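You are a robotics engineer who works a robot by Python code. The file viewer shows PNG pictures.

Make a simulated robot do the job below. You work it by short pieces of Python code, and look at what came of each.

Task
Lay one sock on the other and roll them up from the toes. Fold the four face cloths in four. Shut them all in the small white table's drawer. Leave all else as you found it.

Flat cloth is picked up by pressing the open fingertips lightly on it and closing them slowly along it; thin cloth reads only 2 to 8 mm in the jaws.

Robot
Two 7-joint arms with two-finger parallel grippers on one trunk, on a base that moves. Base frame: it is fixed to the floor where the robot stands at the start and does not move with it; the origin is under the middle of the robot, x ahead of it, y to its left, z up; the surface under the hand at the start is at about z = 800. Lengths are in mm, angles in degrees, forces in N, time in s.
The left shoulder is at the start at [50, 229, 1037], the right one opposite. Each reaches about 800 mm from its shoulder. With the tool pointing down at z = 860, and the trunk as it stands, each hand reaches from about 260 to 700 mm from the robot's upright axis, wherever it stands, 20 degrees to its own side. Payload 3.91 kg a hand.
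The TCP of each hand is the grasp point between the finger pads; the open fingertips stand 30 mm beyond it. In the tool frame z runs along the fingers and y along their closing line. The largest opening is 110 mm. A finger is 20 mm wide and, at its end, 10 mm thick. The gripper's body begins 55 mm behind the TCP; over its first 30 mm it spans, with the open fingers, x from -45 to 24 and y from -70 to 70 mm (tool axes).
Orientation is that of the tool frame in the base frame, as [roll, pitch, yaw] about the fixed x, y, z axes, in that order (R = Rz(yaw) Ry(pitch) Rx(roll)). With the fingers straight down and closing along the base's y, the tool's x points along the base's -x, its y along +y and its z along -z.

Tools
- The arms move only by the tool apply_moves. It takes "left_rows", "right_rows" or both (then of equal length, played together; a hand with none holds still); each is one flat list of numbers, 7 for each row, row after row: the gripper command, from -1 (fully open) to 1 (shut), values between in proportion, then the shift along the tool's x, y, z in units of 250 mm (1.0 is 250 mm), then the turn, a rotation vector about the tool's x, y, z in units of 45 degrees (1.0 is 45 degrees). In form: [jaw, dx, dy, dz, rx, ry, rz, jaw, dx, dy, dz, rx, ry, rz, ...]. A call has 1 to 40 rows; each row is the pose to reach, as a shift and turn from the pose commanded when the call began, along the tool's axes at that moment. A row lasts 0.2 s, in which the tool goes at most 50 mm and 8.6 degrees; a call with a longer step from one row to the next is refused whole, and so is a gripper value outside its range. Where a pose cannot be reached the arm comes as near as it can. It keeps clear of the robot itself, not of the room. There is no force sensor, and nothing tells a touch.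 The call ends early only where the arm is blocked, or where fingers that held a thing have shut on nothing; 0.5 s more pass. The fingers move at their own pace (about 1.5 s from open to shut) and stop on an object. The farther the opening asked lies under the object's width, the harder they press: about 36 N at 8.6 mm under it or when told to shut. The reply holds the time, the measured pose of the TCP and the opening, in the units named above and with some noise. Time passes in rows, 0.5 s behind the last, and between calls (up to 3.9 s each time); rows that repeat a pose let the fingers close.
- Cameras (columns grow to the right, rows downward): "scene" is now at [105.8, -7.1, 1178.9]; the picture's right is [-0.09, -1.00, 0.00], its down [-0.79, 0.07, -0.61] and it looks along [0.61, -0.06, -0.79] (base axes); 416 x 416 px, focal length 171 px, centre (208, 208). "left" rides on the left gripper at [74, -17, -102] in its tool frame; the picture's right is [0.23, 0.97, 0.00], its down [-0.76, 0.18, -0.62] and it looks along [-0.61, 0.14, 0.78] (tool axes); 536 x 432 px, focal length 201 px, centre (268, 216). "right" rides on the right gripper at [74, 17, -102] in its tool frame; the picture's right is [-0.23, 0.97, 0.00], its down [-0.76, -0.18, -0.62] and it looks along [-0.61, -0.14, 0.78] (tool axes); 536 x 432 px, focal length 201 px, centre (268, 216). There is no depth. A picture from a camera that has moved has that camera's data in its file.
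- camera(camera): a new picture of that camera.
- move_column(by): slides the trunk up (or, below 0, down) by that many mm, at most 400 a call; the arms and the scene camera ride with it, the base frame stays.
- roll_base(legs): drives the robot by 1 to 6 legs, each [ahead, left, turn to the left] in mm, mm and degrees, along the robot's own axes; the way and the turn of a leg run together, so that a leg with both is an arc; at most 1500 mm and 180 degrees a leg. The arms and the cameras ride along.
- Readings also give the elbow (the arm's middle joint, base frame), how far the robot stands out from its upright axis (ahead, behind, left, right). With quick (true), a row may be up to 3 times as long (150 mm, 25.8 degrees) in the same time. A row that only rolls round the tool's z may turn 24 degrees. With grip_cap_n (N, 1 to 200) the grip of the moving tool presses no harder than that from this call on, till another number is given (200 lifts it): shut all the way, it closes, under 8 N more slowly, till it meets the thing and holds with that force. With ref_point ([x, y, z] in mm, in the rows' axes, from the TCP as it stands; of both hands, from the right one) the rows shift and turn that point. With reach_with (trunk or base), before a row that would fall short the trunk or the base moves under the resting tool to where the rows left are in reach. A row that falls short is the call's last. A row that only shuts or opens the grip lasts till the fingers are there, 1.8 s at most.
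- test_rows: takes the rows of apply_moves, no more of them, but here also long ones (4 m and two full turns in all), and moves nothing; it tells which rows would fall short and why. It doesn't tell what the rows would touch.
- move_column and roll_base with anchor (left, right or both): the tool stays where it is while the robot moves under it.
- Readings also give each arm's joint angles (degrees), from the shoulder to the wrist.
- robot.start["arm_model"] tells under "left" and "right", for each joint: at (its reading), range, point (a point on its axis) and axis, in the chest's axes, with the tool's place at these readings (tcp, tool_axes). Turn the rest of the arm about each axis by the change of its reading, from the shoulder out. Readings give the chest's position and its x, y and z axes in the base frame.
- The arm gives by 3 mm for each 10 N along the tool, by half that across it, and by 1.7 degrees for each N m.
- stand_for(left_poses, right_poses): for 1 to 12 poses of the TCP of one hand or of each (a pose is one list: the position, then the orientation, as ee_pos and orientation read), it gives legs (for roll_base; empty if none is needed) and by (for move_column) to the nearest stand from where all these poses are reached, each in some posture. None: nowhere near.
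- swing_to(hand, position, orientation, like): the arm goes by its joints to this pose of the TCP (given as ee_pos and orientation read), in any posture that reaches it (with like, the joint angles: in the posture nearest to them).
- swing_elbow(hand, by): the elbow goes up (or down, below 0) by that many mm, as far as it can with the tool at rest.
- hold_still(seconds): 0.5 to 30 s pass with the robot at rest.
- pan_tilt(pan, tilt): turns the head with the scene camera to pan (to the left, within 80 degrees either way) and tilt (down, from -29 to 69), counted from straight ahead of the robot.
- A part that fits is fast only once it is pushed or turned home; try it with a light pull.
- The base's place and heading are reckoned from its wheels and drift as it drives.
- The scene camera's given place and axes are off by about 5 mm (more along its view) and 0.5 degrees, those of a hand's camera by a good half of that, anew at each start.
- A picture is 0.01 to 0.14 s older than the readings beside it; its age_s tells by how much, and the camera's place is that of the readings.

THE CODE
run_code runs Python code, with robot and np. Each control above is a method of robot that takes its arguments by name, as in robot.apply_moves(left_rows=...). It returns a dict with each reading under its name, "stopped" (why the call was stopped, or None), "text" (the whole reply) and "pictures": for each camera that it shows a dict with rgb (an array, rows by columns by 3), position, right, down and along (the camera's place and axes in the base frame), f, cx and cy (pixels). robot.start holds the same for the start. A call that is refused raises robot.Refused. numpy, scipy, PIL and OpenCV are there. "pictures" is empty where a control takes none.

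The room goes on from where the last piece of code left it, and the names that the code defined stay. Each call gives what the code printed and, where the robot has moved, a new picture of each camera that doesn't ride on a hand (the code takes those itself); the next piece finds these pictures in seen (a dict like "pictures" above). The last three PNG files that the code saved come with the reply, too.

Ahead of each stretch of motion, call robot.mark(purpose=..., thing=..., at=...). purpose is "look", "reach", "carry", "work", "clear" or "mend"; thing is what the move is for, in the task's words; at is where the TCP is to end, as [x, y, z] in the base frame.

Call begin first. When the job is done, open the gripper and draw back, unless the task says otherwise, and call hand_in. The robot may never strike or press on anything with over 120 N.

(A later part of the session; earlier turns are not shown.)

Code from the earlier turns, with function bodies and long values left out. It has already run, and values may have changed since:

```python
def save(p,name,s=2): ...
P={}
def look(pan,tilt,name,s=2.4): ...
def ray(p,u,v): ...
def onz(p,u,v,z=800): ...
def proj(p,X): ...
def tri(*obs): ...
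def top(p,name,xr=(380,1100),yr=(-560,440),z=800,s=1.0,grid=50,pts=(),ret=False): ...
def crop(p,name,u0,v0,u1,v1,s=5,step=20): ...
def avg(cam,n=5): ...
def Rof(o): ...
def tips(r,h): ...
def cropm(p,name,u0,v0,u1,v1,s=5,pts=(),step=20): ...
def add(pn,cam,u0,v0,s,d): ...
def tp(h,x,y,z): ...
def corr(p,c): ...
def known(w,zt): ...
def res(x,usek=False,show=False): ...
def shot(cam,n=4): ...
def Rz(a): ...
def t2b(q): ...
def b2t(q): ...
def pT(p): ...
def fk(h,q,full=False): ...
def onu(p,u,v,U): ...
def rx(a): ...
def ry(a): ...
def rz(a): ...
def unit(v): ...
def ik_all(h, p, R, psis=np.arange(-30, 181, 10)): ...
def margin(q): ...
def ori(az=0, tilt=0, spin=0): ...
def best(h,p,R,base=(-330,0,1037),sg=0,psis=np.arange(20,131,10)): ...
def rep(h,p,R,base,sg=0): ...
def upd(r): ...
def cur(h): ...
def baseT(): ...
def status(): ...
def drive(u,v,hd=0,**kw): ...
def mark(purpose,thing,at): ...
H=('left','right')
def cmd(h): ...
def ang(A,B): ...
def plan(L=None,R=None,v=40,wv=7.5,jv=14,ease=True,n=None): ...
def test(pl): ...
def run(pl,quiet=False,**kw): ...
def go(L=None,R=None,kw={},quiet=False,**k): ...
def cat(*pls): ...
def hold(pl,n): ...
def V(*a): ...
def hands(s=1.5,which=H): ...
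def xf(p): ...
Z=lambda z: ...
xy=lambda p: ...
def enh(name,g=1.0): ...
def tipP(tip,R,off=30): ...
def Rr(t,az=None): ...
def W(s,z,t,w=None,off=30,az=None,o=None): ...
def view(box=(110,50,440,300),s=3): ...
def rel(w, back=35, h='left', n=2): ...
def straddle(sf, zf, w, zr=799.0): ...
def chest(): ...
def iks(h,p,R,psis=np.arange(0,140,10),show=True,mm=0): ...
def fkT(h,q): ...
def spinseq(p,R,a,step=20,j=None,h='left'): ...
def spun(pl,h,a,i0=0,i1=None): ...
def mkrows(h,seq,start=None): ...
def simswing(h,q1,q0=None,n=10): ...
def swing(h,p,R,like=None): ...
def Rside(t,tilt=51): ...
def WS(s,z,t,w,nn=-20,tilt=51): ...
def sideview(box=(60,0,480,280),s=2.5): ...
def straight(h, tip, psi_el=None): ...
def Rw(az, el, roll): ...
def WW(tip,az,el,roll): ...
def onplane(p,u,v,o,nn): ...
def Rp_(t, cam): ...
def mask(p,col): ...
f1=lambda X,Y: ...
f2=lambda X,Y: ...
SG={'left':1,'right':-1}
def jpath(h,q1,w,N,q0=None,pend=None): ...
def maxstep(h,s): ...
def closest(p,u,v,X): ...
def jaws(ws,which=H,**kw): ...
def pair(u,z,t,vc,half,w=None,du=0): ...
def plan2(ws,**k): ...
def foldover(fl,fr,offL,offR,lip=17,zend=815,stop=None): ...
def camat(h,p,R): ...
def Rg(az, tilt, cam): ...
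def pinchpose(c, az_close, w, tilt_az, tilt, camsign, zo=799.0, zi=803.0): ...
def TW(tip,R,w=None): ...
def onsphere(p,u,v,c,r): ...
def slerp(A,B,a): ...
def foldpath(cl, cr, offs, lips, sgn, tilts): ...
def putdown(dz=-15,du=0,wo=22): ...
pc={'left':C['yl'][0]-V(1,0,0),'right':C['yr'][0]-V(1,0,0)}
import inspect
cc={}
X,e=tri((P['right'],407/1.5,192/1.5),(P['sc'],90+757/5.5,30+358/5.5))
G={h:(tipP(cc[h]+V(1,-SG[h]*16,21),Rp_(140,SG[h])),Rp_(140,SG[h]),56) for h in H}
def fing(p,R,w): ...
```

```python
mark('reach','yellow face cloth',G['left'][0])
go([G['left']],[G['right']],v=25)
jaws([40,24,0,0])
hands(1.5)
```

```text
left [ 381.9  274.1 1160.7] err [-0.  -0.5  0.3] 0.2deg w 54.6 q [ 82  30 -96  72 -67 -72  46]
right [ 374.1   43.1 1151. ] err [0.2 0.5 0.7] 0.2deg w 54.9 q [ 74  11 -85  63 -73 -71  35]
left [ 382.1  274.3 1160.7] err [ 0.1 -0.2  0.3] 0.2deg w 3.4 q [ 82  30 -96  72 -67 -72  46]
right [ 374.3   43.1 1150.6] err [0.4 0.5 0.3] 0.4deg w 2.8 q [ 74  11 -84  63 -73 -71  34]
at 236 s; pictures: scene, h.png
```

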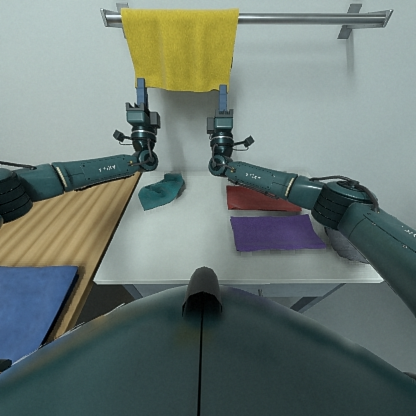

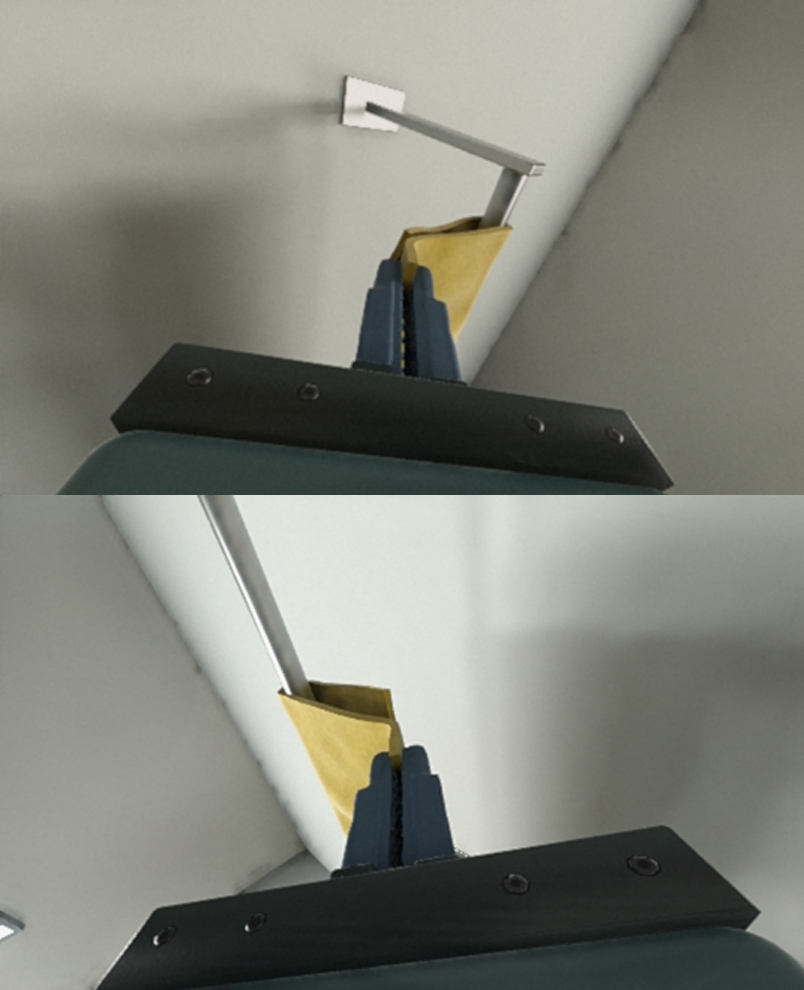

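```python
vc=158.6
ws=[pair(345,1165,122,vc,115),pair(285,1145,98,vc,115),pair(238,1125,68,vc+5,116),pair(195,1110,38,vc+35,119),pair(150,1085,12,232,122)]
pl=plan2(ws,wv=8);print(len(pl['left']),test(pl)['text'])
lay=[pair(125,1062,8,236,122),pair(83,1022,2,236,122),pair(28,970,-8,236,122),pair(-25,915,-20,236,122)]
pl2=plan2(ws+lay,wv=8);print(len(pl2['left']),test(pl2)['text'])
```

```text
17 rows: every row is in reach
17 every row is in reach
23 rows: every row is in reach
23 every row is in reach
at 236 s; pictures: scene
```

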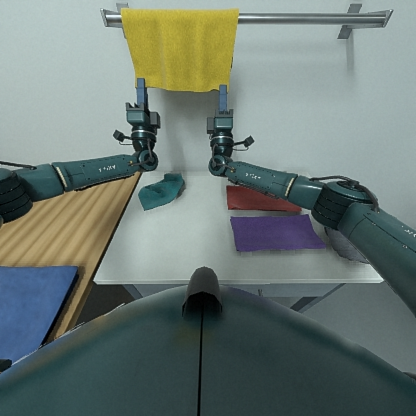

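```python
ws[-1]=pair(148,1080,12,234,122)
mark('carry','yellow face cloth',ws[-1][0][0])
run(plan2(ws,wv=8))
P['sc']=pT(shot('scene',3))
crop(P['sc'],'a.png',60,90,300,310,s=4)
hands(1.5)
```

```text
left [ 141.4  355.5 1109.8] err [-0.4 -0.5  0.5] 0.4deg w 3.4 q [ 110   59  -81  109   99 -103  -38]
right [ 141.5  112.  1110. ] err [-0.2 -0.   0.7] 0.3deg w 2.5 q [  95    6  -64   89   83 -115  -10]
at 244 s; pictures: scene, a.png, h.png
```

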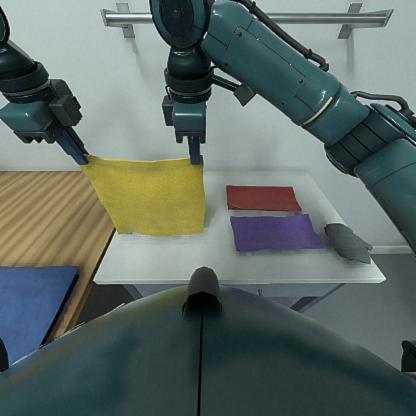

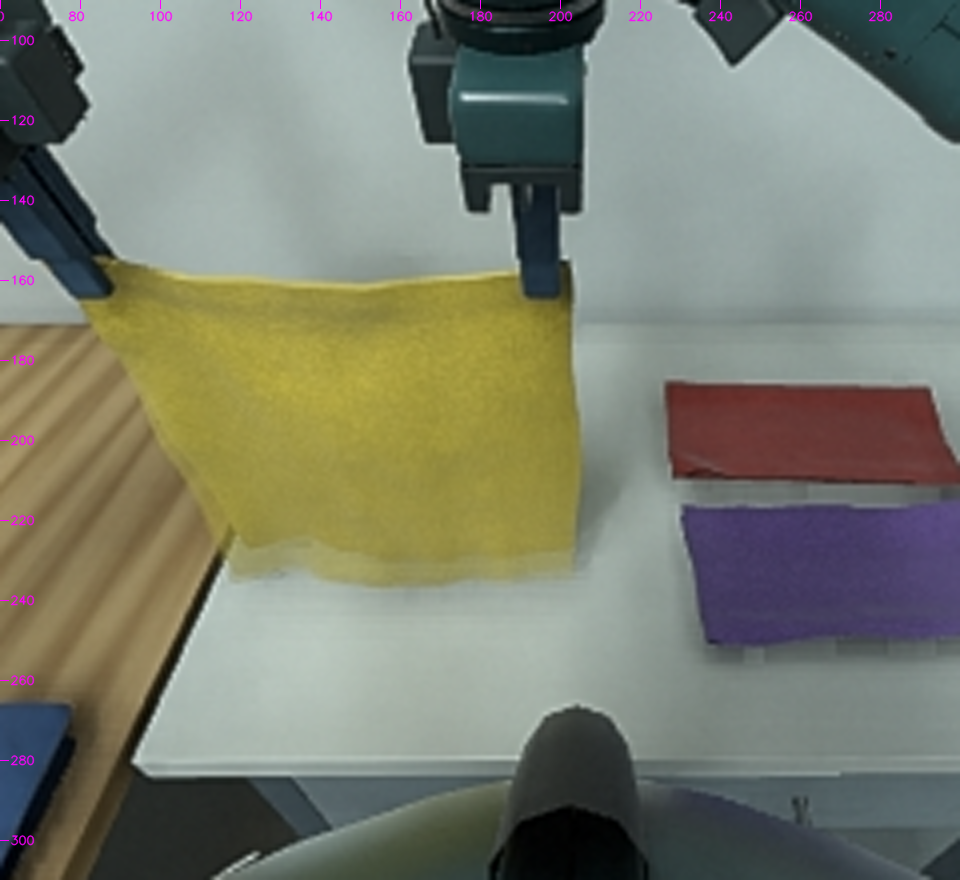

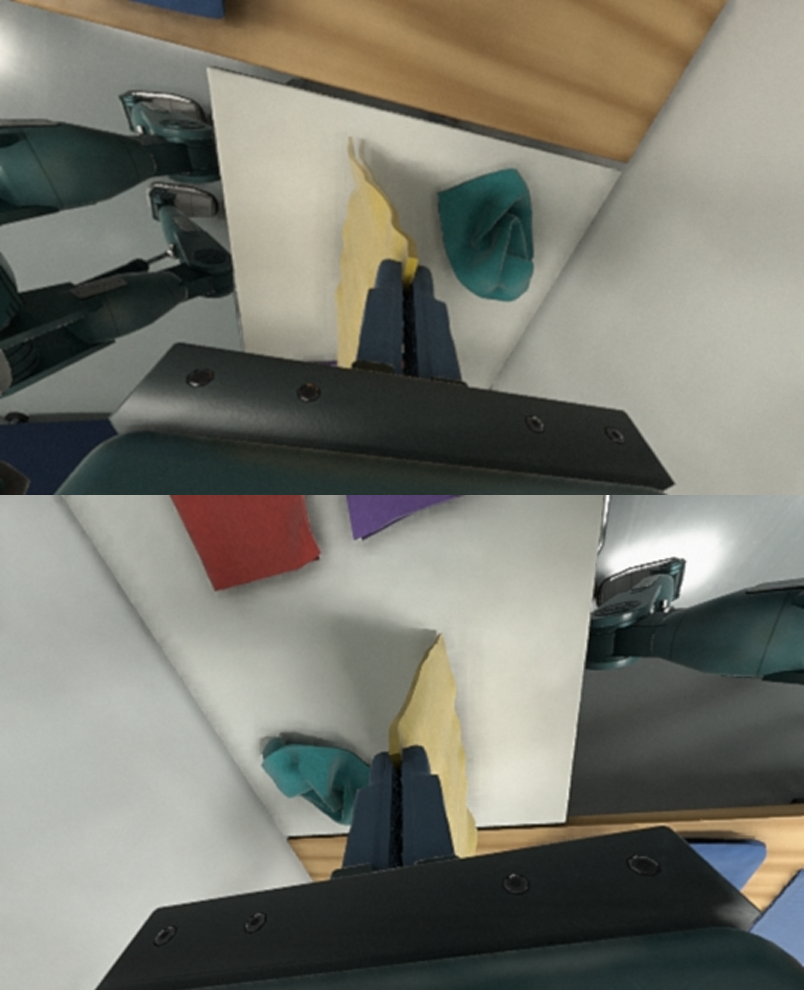

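```python
P['sc']=pT(shot('scene',3))
crop(P['sc'],'a.png',60,90,300,310,s=4)
hands(1.5)
print(onu(P['sc'],204,233,148),onu(P['sc'],118,234,148))
```

```text
[148.   99.2 815.4] [148.  383.3 810.2]
at 244 s; pictures: a.png, h.png
```

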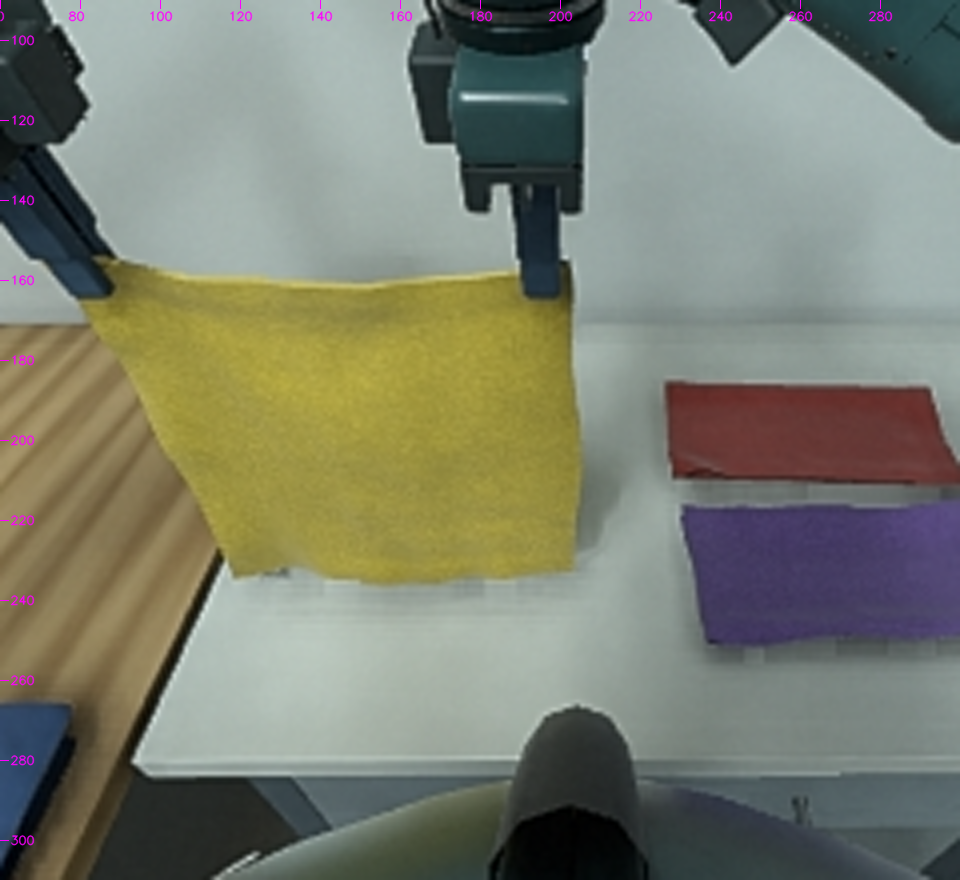

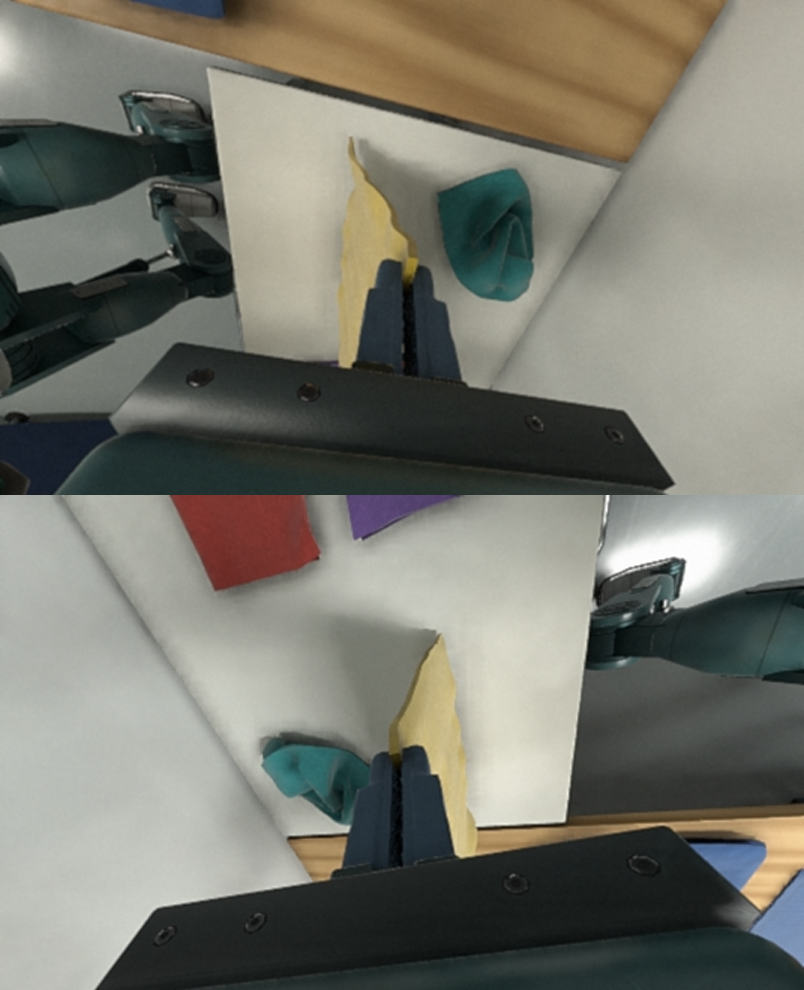

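```python
print(tri((P['left'],351/1.5,137/1.5),(P['sc'],118,234)),tri((P['right'],440/1.5,139/1.5),(P['sc'],204,233)))
lay=[pair(126,1068,8,233,123),pair(84,1026,2,233,123),pair(29,972,-8,233,123),pair(-24,916,-20,233,123)]
pl=plan2(lay,v=38);print(len(pl['left']),test(pl)['text'])
mark('work','yellow face cloth',lay[-1][0][0])
run(pl)
P['sc']=pT(shot('scene',3))
crop(P['sc'],'a.png',60,130,300,350,s=4)
hands(1.5)
```

```text
(array([138.8, 373.3, 824.8]), [1.5, 1.5]) (array([159.3, 100.4, 800.5]), [0.9, 0.9])
8 rows: every row is in reach
8 every row is in reach
left [-14.3 356.2 945. ] err [-0.6  0.2  0.8] 0.2deg w 3.4 q [ 93  70 -93 130 108 -99 -29]
right [-13.9 111.2 945.5] err [-0.2  1.2  1.3] 0.4deg w 2.5 q [ 85  13 -85 109 107 -93   8]
at 246 s; pictures: scene, a.png, h.png
```

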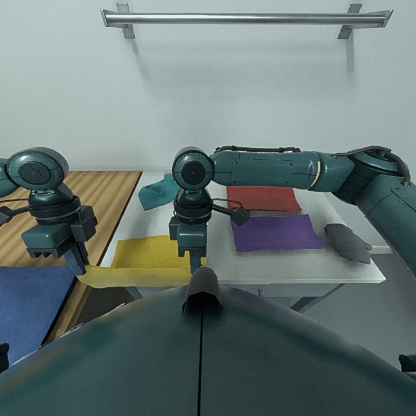

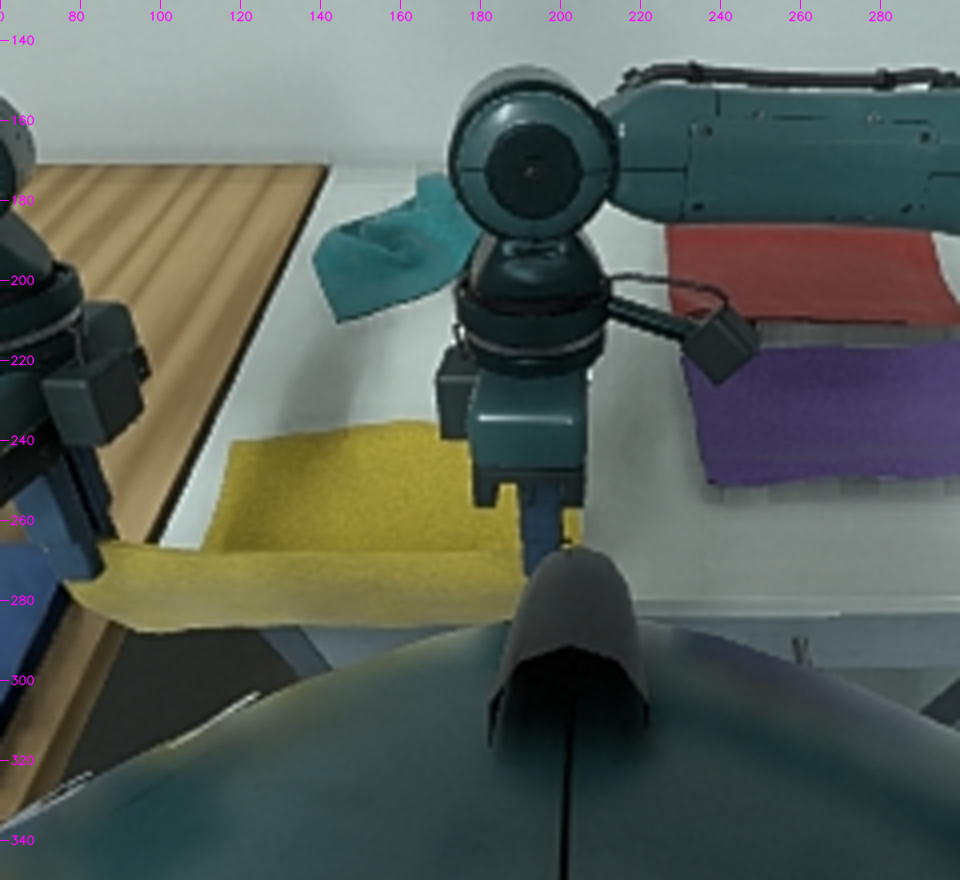

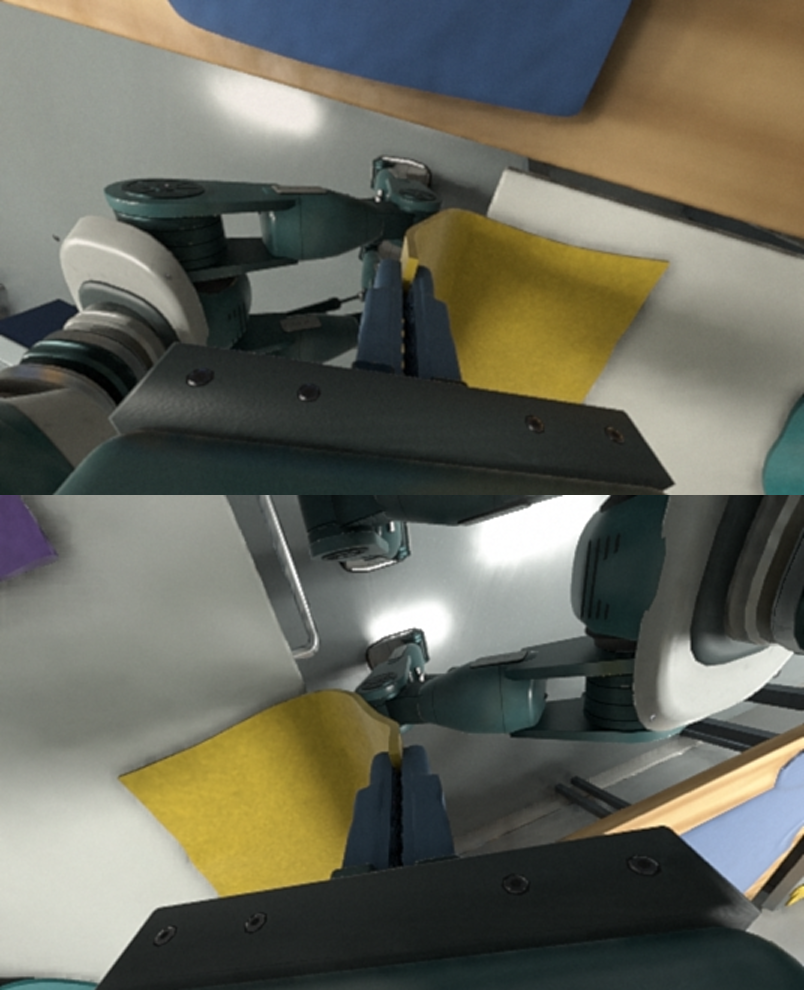

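```python
hands(1.5);P['sc']=pT(shot('scene',3))
cl=onz(P['left'],669/1.5,262/1.5,802);cr=onz(P['right'],118/1.5,281/1.5,802)
print(cl,cr,np.linalg.norm(cl-cr),onz(P['sc'],60+232/4,130+442/4,802),onz(P['sc'],60+410/4,130+421/4,802))
print('table corner',onz(P['left'],506/1.5,169/1.5,799))
PL1=dict(P)
crop(P['left'],'b.png',230,120,330,250,s=6);crop(P['right'],'c.png',210,120,310,250,s=6)
top(P['sc'],'a.png',(-50,300),(50,450),z=802,s=2)
```

```text
[127.4 377.7 802. ] [142.2  97.3 802. ] 280.79742186441064 [128.6 379.4 802. ] [149.2 238.2 802. ]
table corner [  1.4 400.5 799. ]
at 246 s; pictures: b.png, c.png, a.png
```

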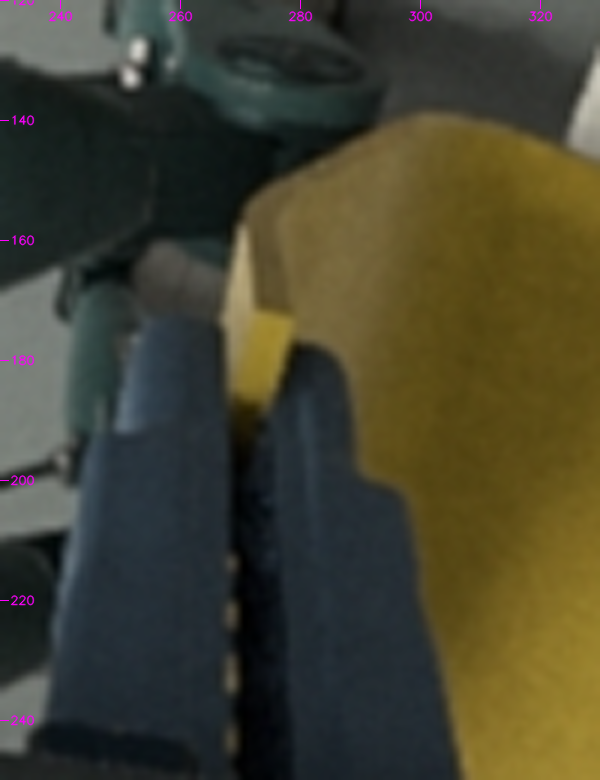

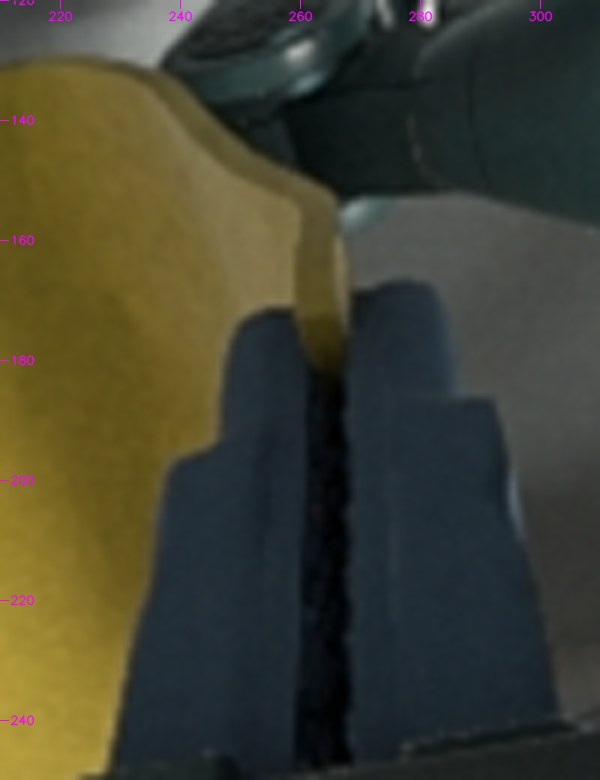

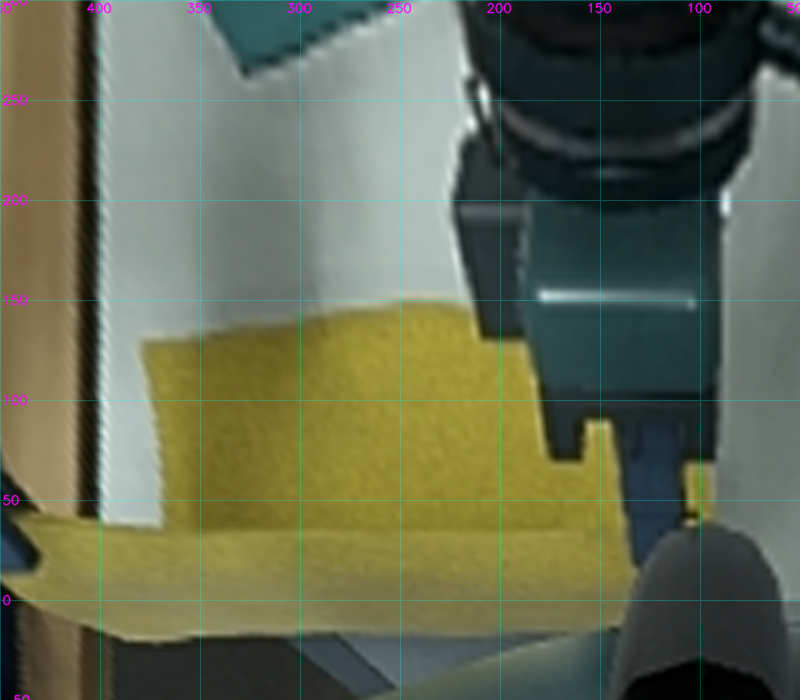

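```python
ws=foldpath(cl+V(2,0,0),cr+V(2,0,0),(17,17),(21,21),+1,(-20,-22,-26,-28))
pl=plan(ws['left'],ws['right'],v=35);print(len(pl['left']),test(pl)['text'])
mark('work','yellow face cloth',ws['left'][-1][0])
run(pl)
hands(1.5)
```

```text
7 rows: every row is in reach
7 every row is in reach
left [120.9 360.7 854.1] err [-0.6  0.  -0.4] 0.1deg w 3.4 q [ 83  48 -98  88 104 -98 -50]
right [136.4 114.8 854.9] err [0.1 0.5 0.4] 0.1deg w 2.5 q [ 78   3 -90  62 104 -98 -30]
at 248 s; pictures: scene, h.png
```

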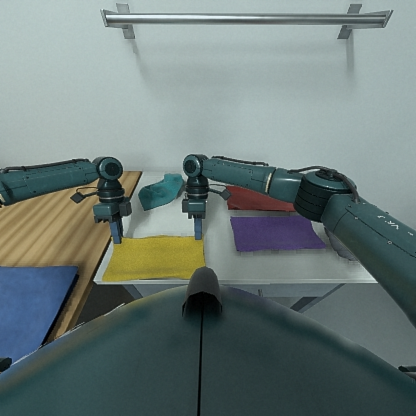

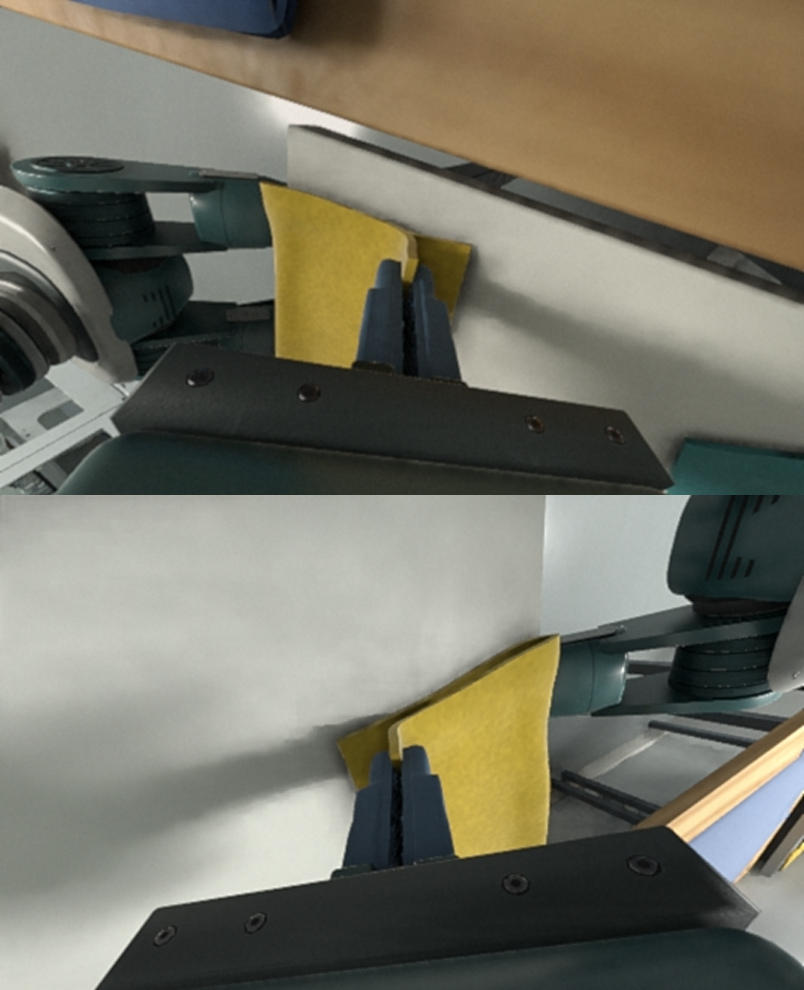

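```python
pl=putdown()
mark('clear','yellow face cloth',pl['left'][-1][0])
run(pl)
Rl=Rp_(-12,1);Rr=Rp_(-12,-1)
go([(V(185,345,925),Rl,40)],[(V(170,60,930),Rr,40)],v=40)
P['sc']=pT(shot('scene',3))
top(P['sc'],'a.png',(-50,520),(0,450),z=804,s=1.7)
hands(1.5)
```

```text
left [125.8 360.2 867.3] err [-0.  -0.5  0.6] 0.1deg w 22.1 q [  84   48  -96   88  104 -100  -50]
right [140.5 114.3 867.7] err [-0.1  0.   1. ] 0.2deg w 22.1 q [  79    3  -88   62  104 -100  -29]
left [185.  344.7 925.1] err [ 0.  -0.3  0.1] 0.1deg w 40.3 q [ 91  46 -94  87  99 -96 -48]
right [169.9  60.5 930.7] err [-0.1  0.5  0.7] 0.2deg w 40.3 q [ 88  15 -88  79  98 -96 -25]
at 251 s; pictures: scene, a.png, h.png
```

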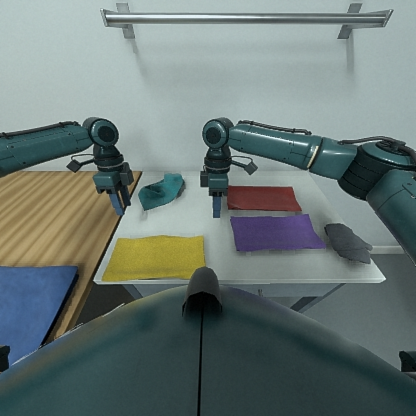

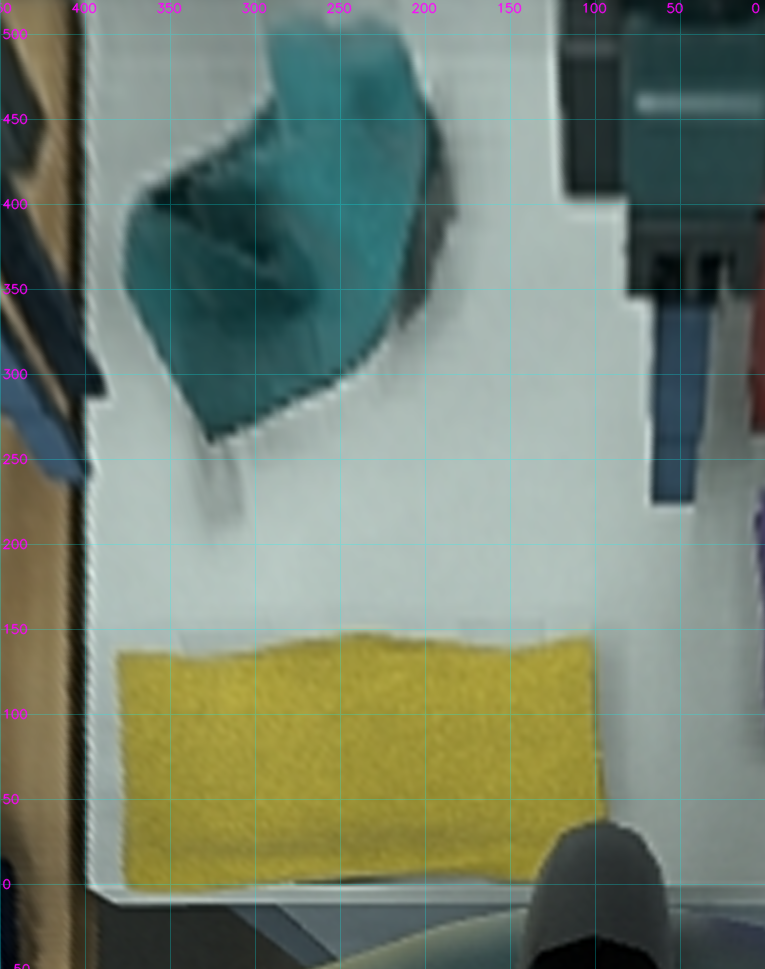

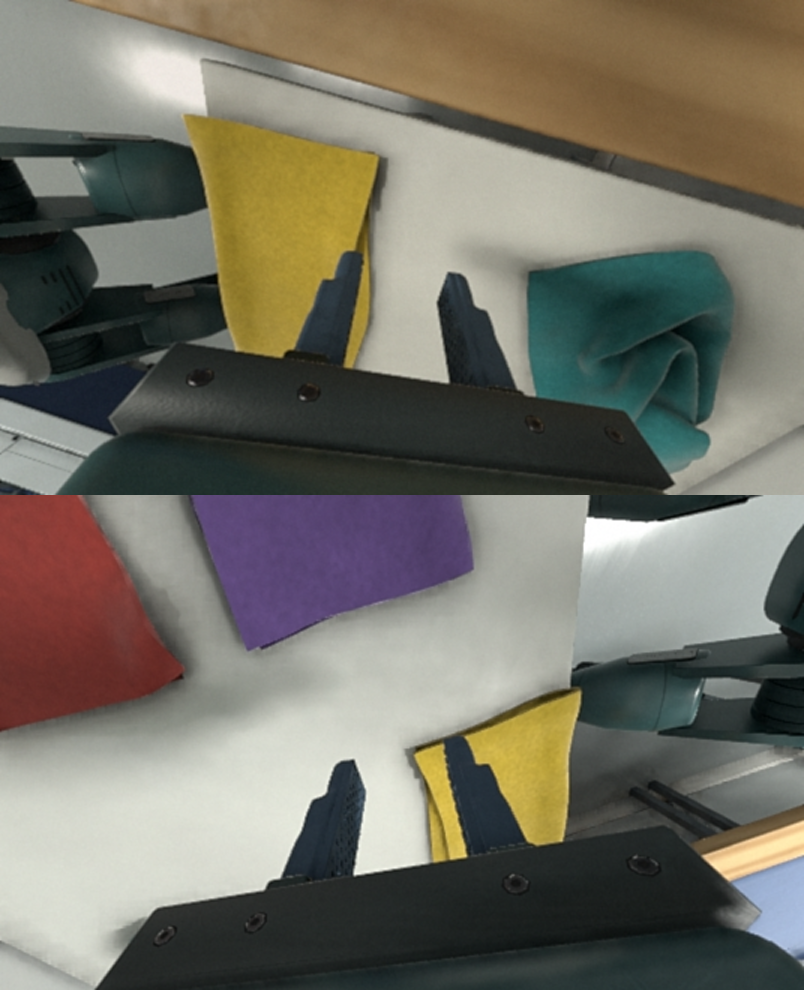

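```python
import linecache
ks=[k for k in linecache.cache if 'pinchpose' in ''.join(linecache.cache[k][2]) ] if True else []
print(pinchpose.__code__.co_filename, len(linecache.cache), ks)
crop(P['left'],'b.png',330,150,510,330,s=5)
top(P['left'],'a.png',(230,480),(180,420),z=803,s=3.5,grid=20)
```

```text
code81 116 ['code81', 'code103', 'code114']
at 251 s; pictures: b.png, a.png
```

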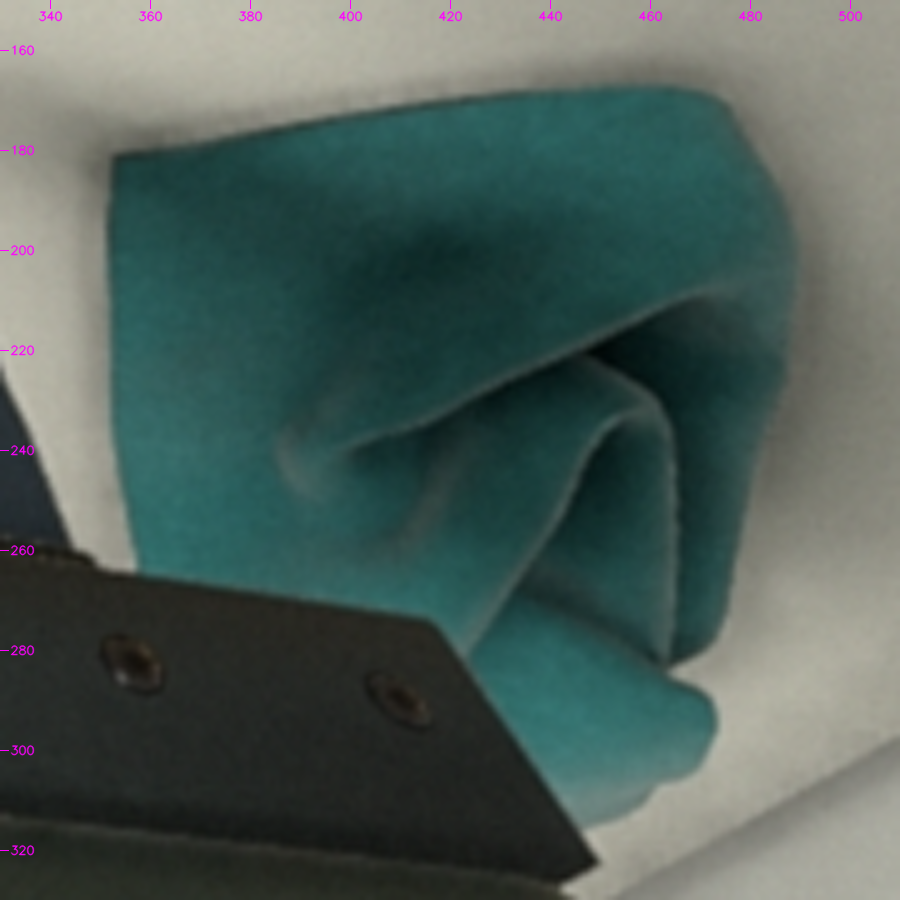

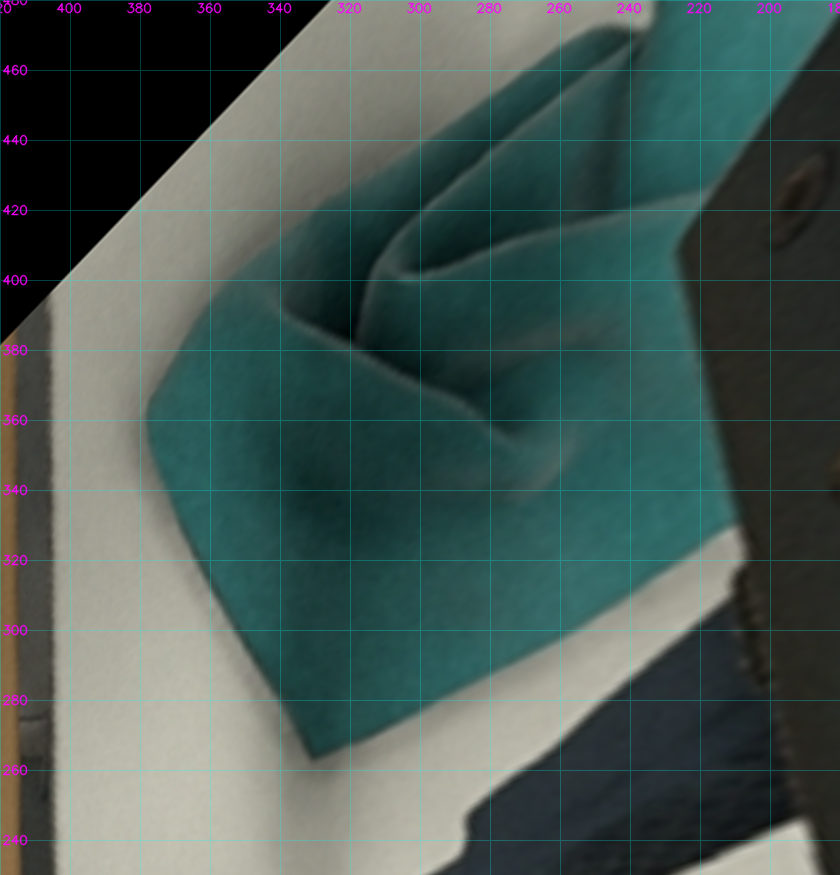

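```python
ct=onz(P['left'],352.7,181,803);print(ct,tri((P['left'],352.7,181),(P['sc'],*proj(P['sc'],V(260,327,804)))))
az=-17;yb=V(np.cos(np.radians(az)),np.sin(np.radians(az)),0)
c=ct+yb*(21+1)
p,R=pinchpose(c,az,42,az+90,0,1,799.5,803);print(p,R.round(2).tolist());iks('left',p,R,[50,60,70,80,90])
pl=plan([(p+Z(32)-yb*8,R,42),(p+Z(8),R,42)],v=[30,14]);t=test(pl);print(t['text'])
tipA=V(235,190,1212);RA=ori(0,4,-60);iks('left',tipP(tipA,RA),RA,[80,100,120])
```

```text
[262.7 331.  803. ] (array([264.2, 329.4, 799.3]), [0.3, 0.3])
[281.9 325.2 831.2] [[0.29, 0.95, 0.06], [0.96, -0.29, -0.02], [-0.0, 0.07, -1.0]]
50 [ 55  27 -44  70  50 -98 -81] [ -3. 445. 971.]
50 [  55   27  -44   70 -130   98   99] [ -3. 445. 971.]
60 [ 60  30 -54  70  58 -94 -78] [  1. 461. 993.]
60 [  60   30  -54   70 -122   94  102] [  1. 461. 993.]
70 [ 65  33 -66  70  66 -88 -75] [   6.  473. 1018.]
70 [  65   33  -66   70 -114   88  105] [   6.  473. 1018.]
80 [ 72  35 -78  70  74 -83 -73] [  11.  480. 1044.]
80 [  72   35  -78   70 -106   83  107] [  11.  480. 1044.]
90 [ 79  35 -90  70  82 -77 -72] [  16.  483. 1071.]
90 [ 79  35 -90  70 -98  77 108] [  16.  483. 1071.]
7 rows: every row is in reach
every row is in reach
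100 [ 124   11  -91   49  111 -112  -18] [  12.  360. 1296.]
100 [124  11 -91  49 -69 112 162] [  12.  360. 1296.]
120 [ 132   10 -111   49  127 -105  -22] [ -10.  353. 1326.]
120 [ 132   10 -111   49  -53  105  158] [ -10.  353. 1326.]
at 251 s; pictures: scene
```

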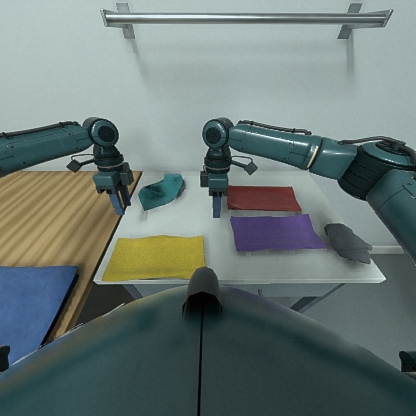

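```python
pl=plan([(p+Z(32)-yb*8,R,42),(p-Z(.3),R,42)],v=[32,11])
mark('reach','teal face cloth',p);run(pl)
P['left']=pT(shot('left',4));crop(P['left'],'a.png',170,90,370,260,5)
```

```text
left [281.5 325.  833.5] err [-0.3 -0.2  2.6] 0.2deg w 40.3 q [ 81  35 -94  70  85 -75 -71]
at 253 s; pictures: scene, a.png
```

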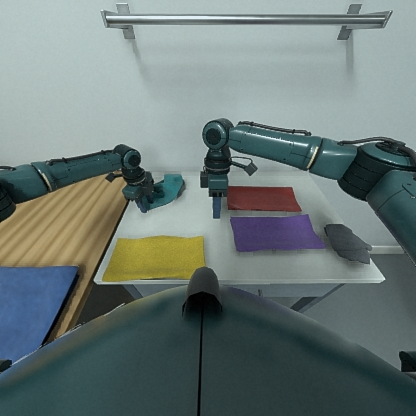

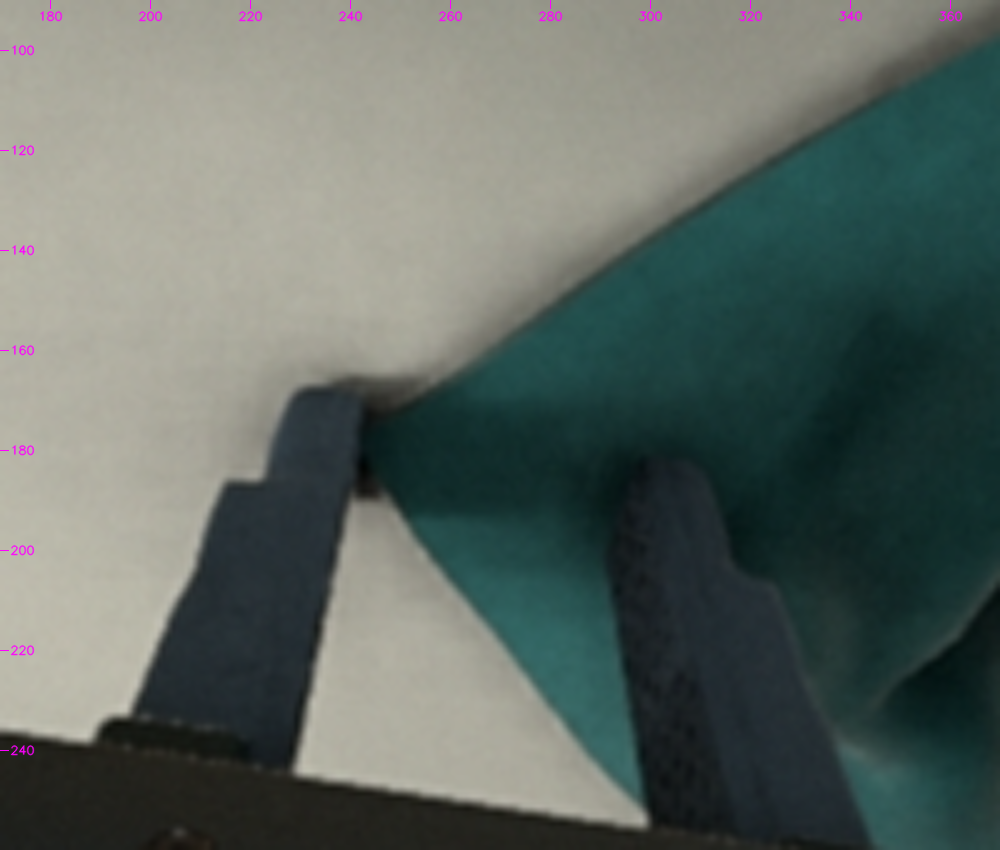

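```python
p0=p+Z(.8)
seq=[(p0+yb*(42-max(w,5))*.35,R,w) for w in(35,28,21,14,0,0)]
run({'left':seq});P['left']=pT(shot('left',4));crop(P['left'],'a.png',170,90,370,260,5)
```

```text
left [293.7 321.  833.7] err [-0.5 -0.4  1.7] 0.1deg w 6.4 q [ 81  33 -94  65  86 -75 -74]
at 254 s; pictures: scene, a.png
```

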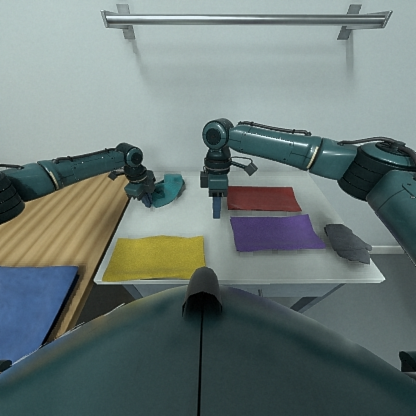

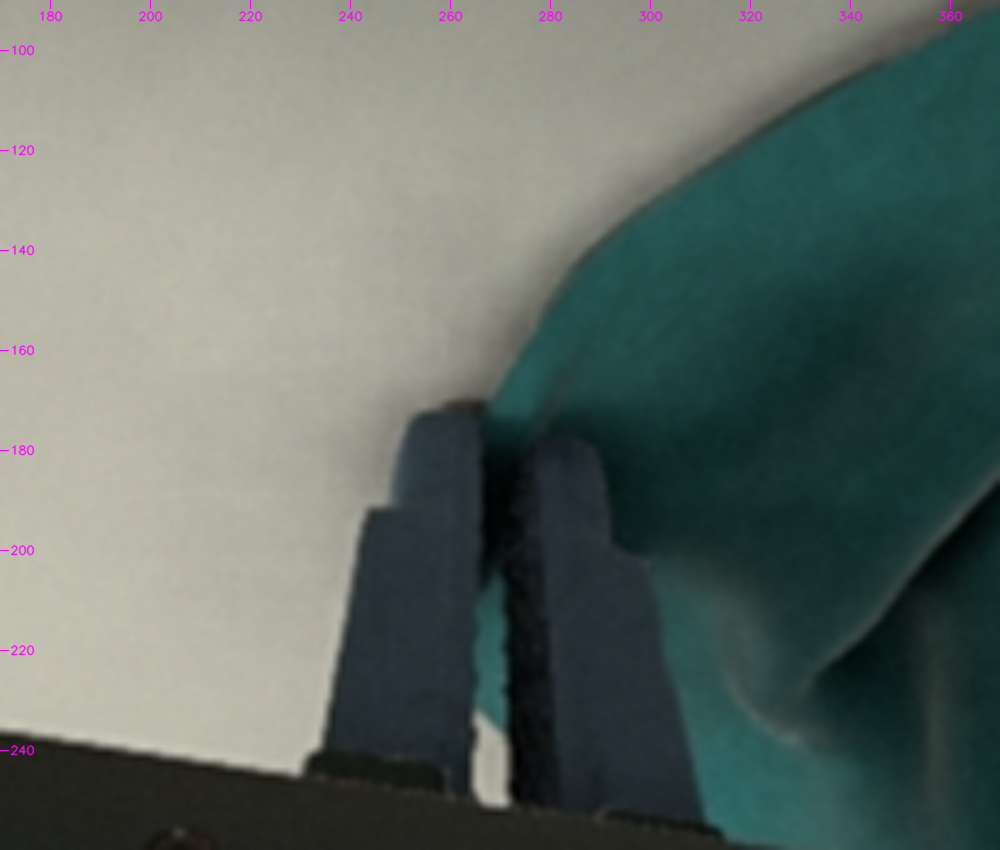

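```python
Ra=cmd('left')[1];tipA=V(250,215,1212);RA=ori(0,4,-75)
RB=ori(55,88,55);tipB=V(195,50,965)
L=[TW((300,315,880),slerp(Ra,RA,.1)),TW((290,285,1020),slerp(Ra,RA,.45)),TW((265,240,1140),slerp(Ra,RA,.8)),TW(tipA,RA)]
Rr=cmd('right')[1]
Rw=[TW(V(170,50,915),slerp(Rr,RB,.18)),TW((178,40,940),slerp(Rr,RB,.5)),TW((188,45,958),slerp(Rr,RB,.8)),TW(tipB,RB,48)]
pl=plan(L,Rw,v=38);t=test(pl)
if 'every row' in t['text']:
    mark('carry','teal face cloth',pl['left'][-1][0]);run(pl)
    P['sc']=pT(shot('scene',4));crop(P['sc'],'b.png',90,30,270,240,4.5);enh('b.png',.4)
    hands(1.5)
```

```text
14 rows: every row is in reach
left [ 248.   215.  1242.2] err [ 0.1 -0.   0.3] 0.2deg w 6.2 q [ 124   12  -93   45  109 -113  -38]
right [177.5  25.6 966.5] err [-0.3  0.1  0.5] 0.4deg w 46.8 q [ 34  50 -54 119  52  -8   5]
at 264 s; pictures: scene, b.png, h.png
```

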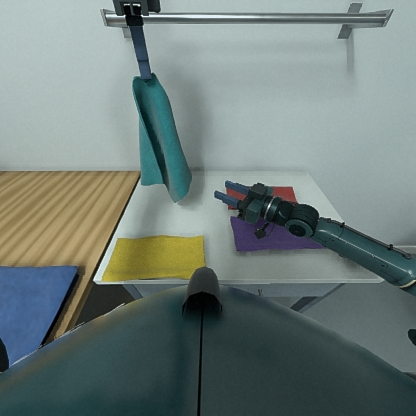

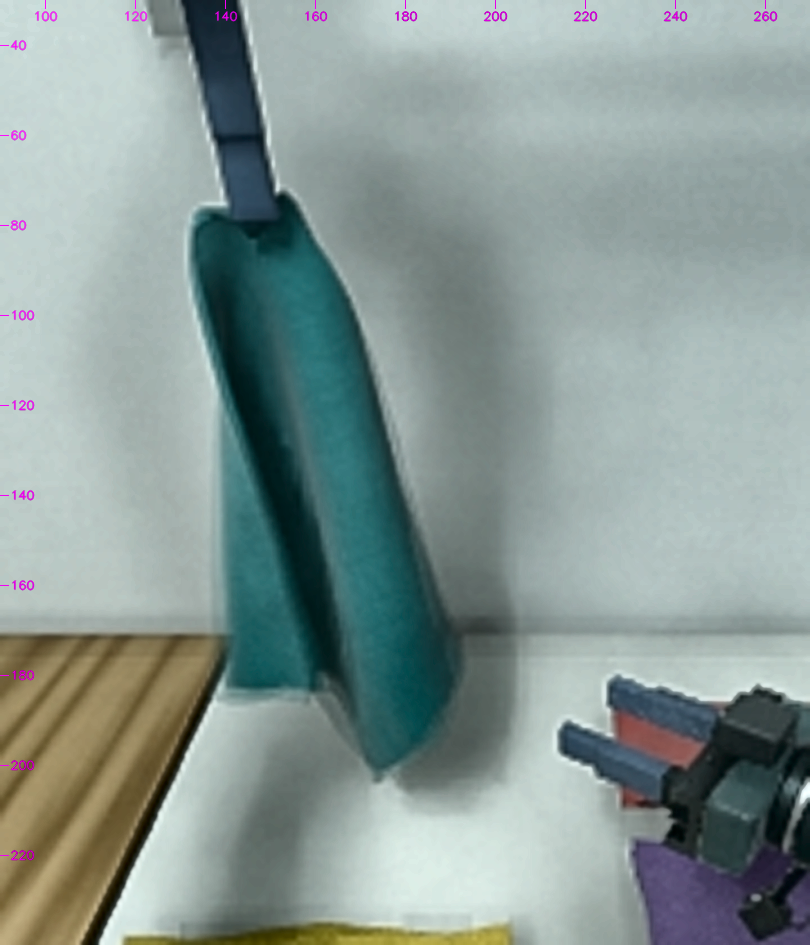

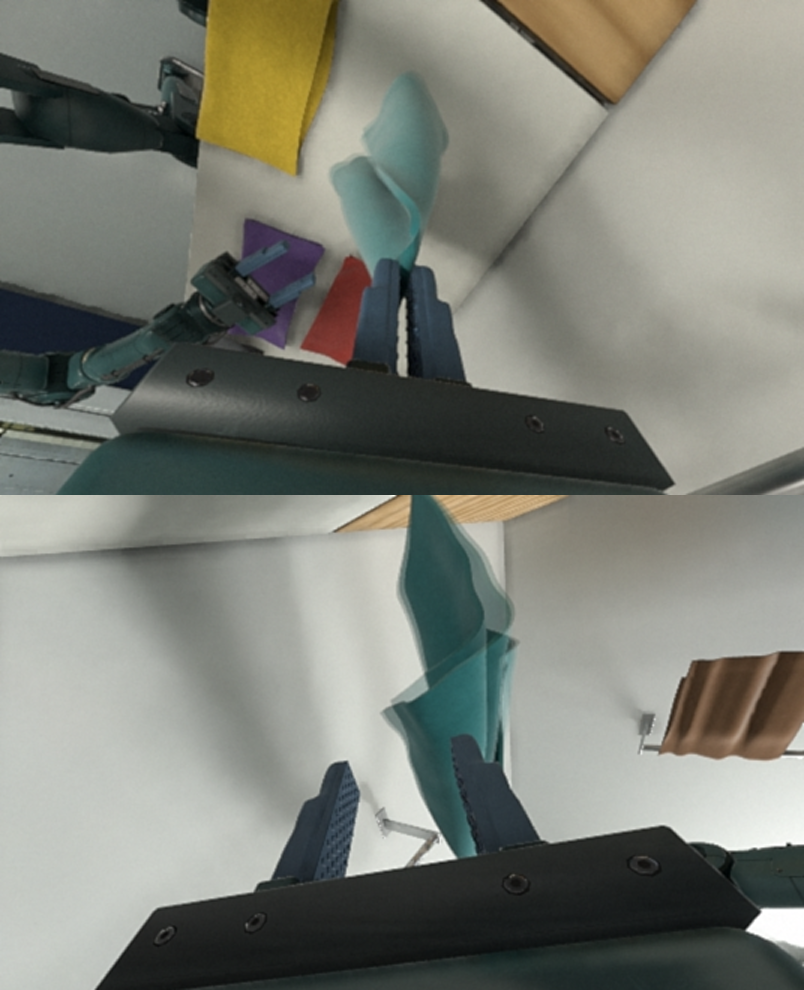

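```python
P['sc']=pT(shot('scene',3));P['left']=pT(shot('left',2));P['right']=pT(shot('right',2))
crop(P['sc'],'a.png',120,110,220,220,9,10);enh('a.png',.4)
crop(P['left'],'b.png',200,25,330,190,6,10);enh('b.png',.4)
crop(P['right'],'c.png',220,0,400,250,4,10);enh('c.png',.4)
```

```text
at 270 s; pictures: a.png, b.png, c.png
```

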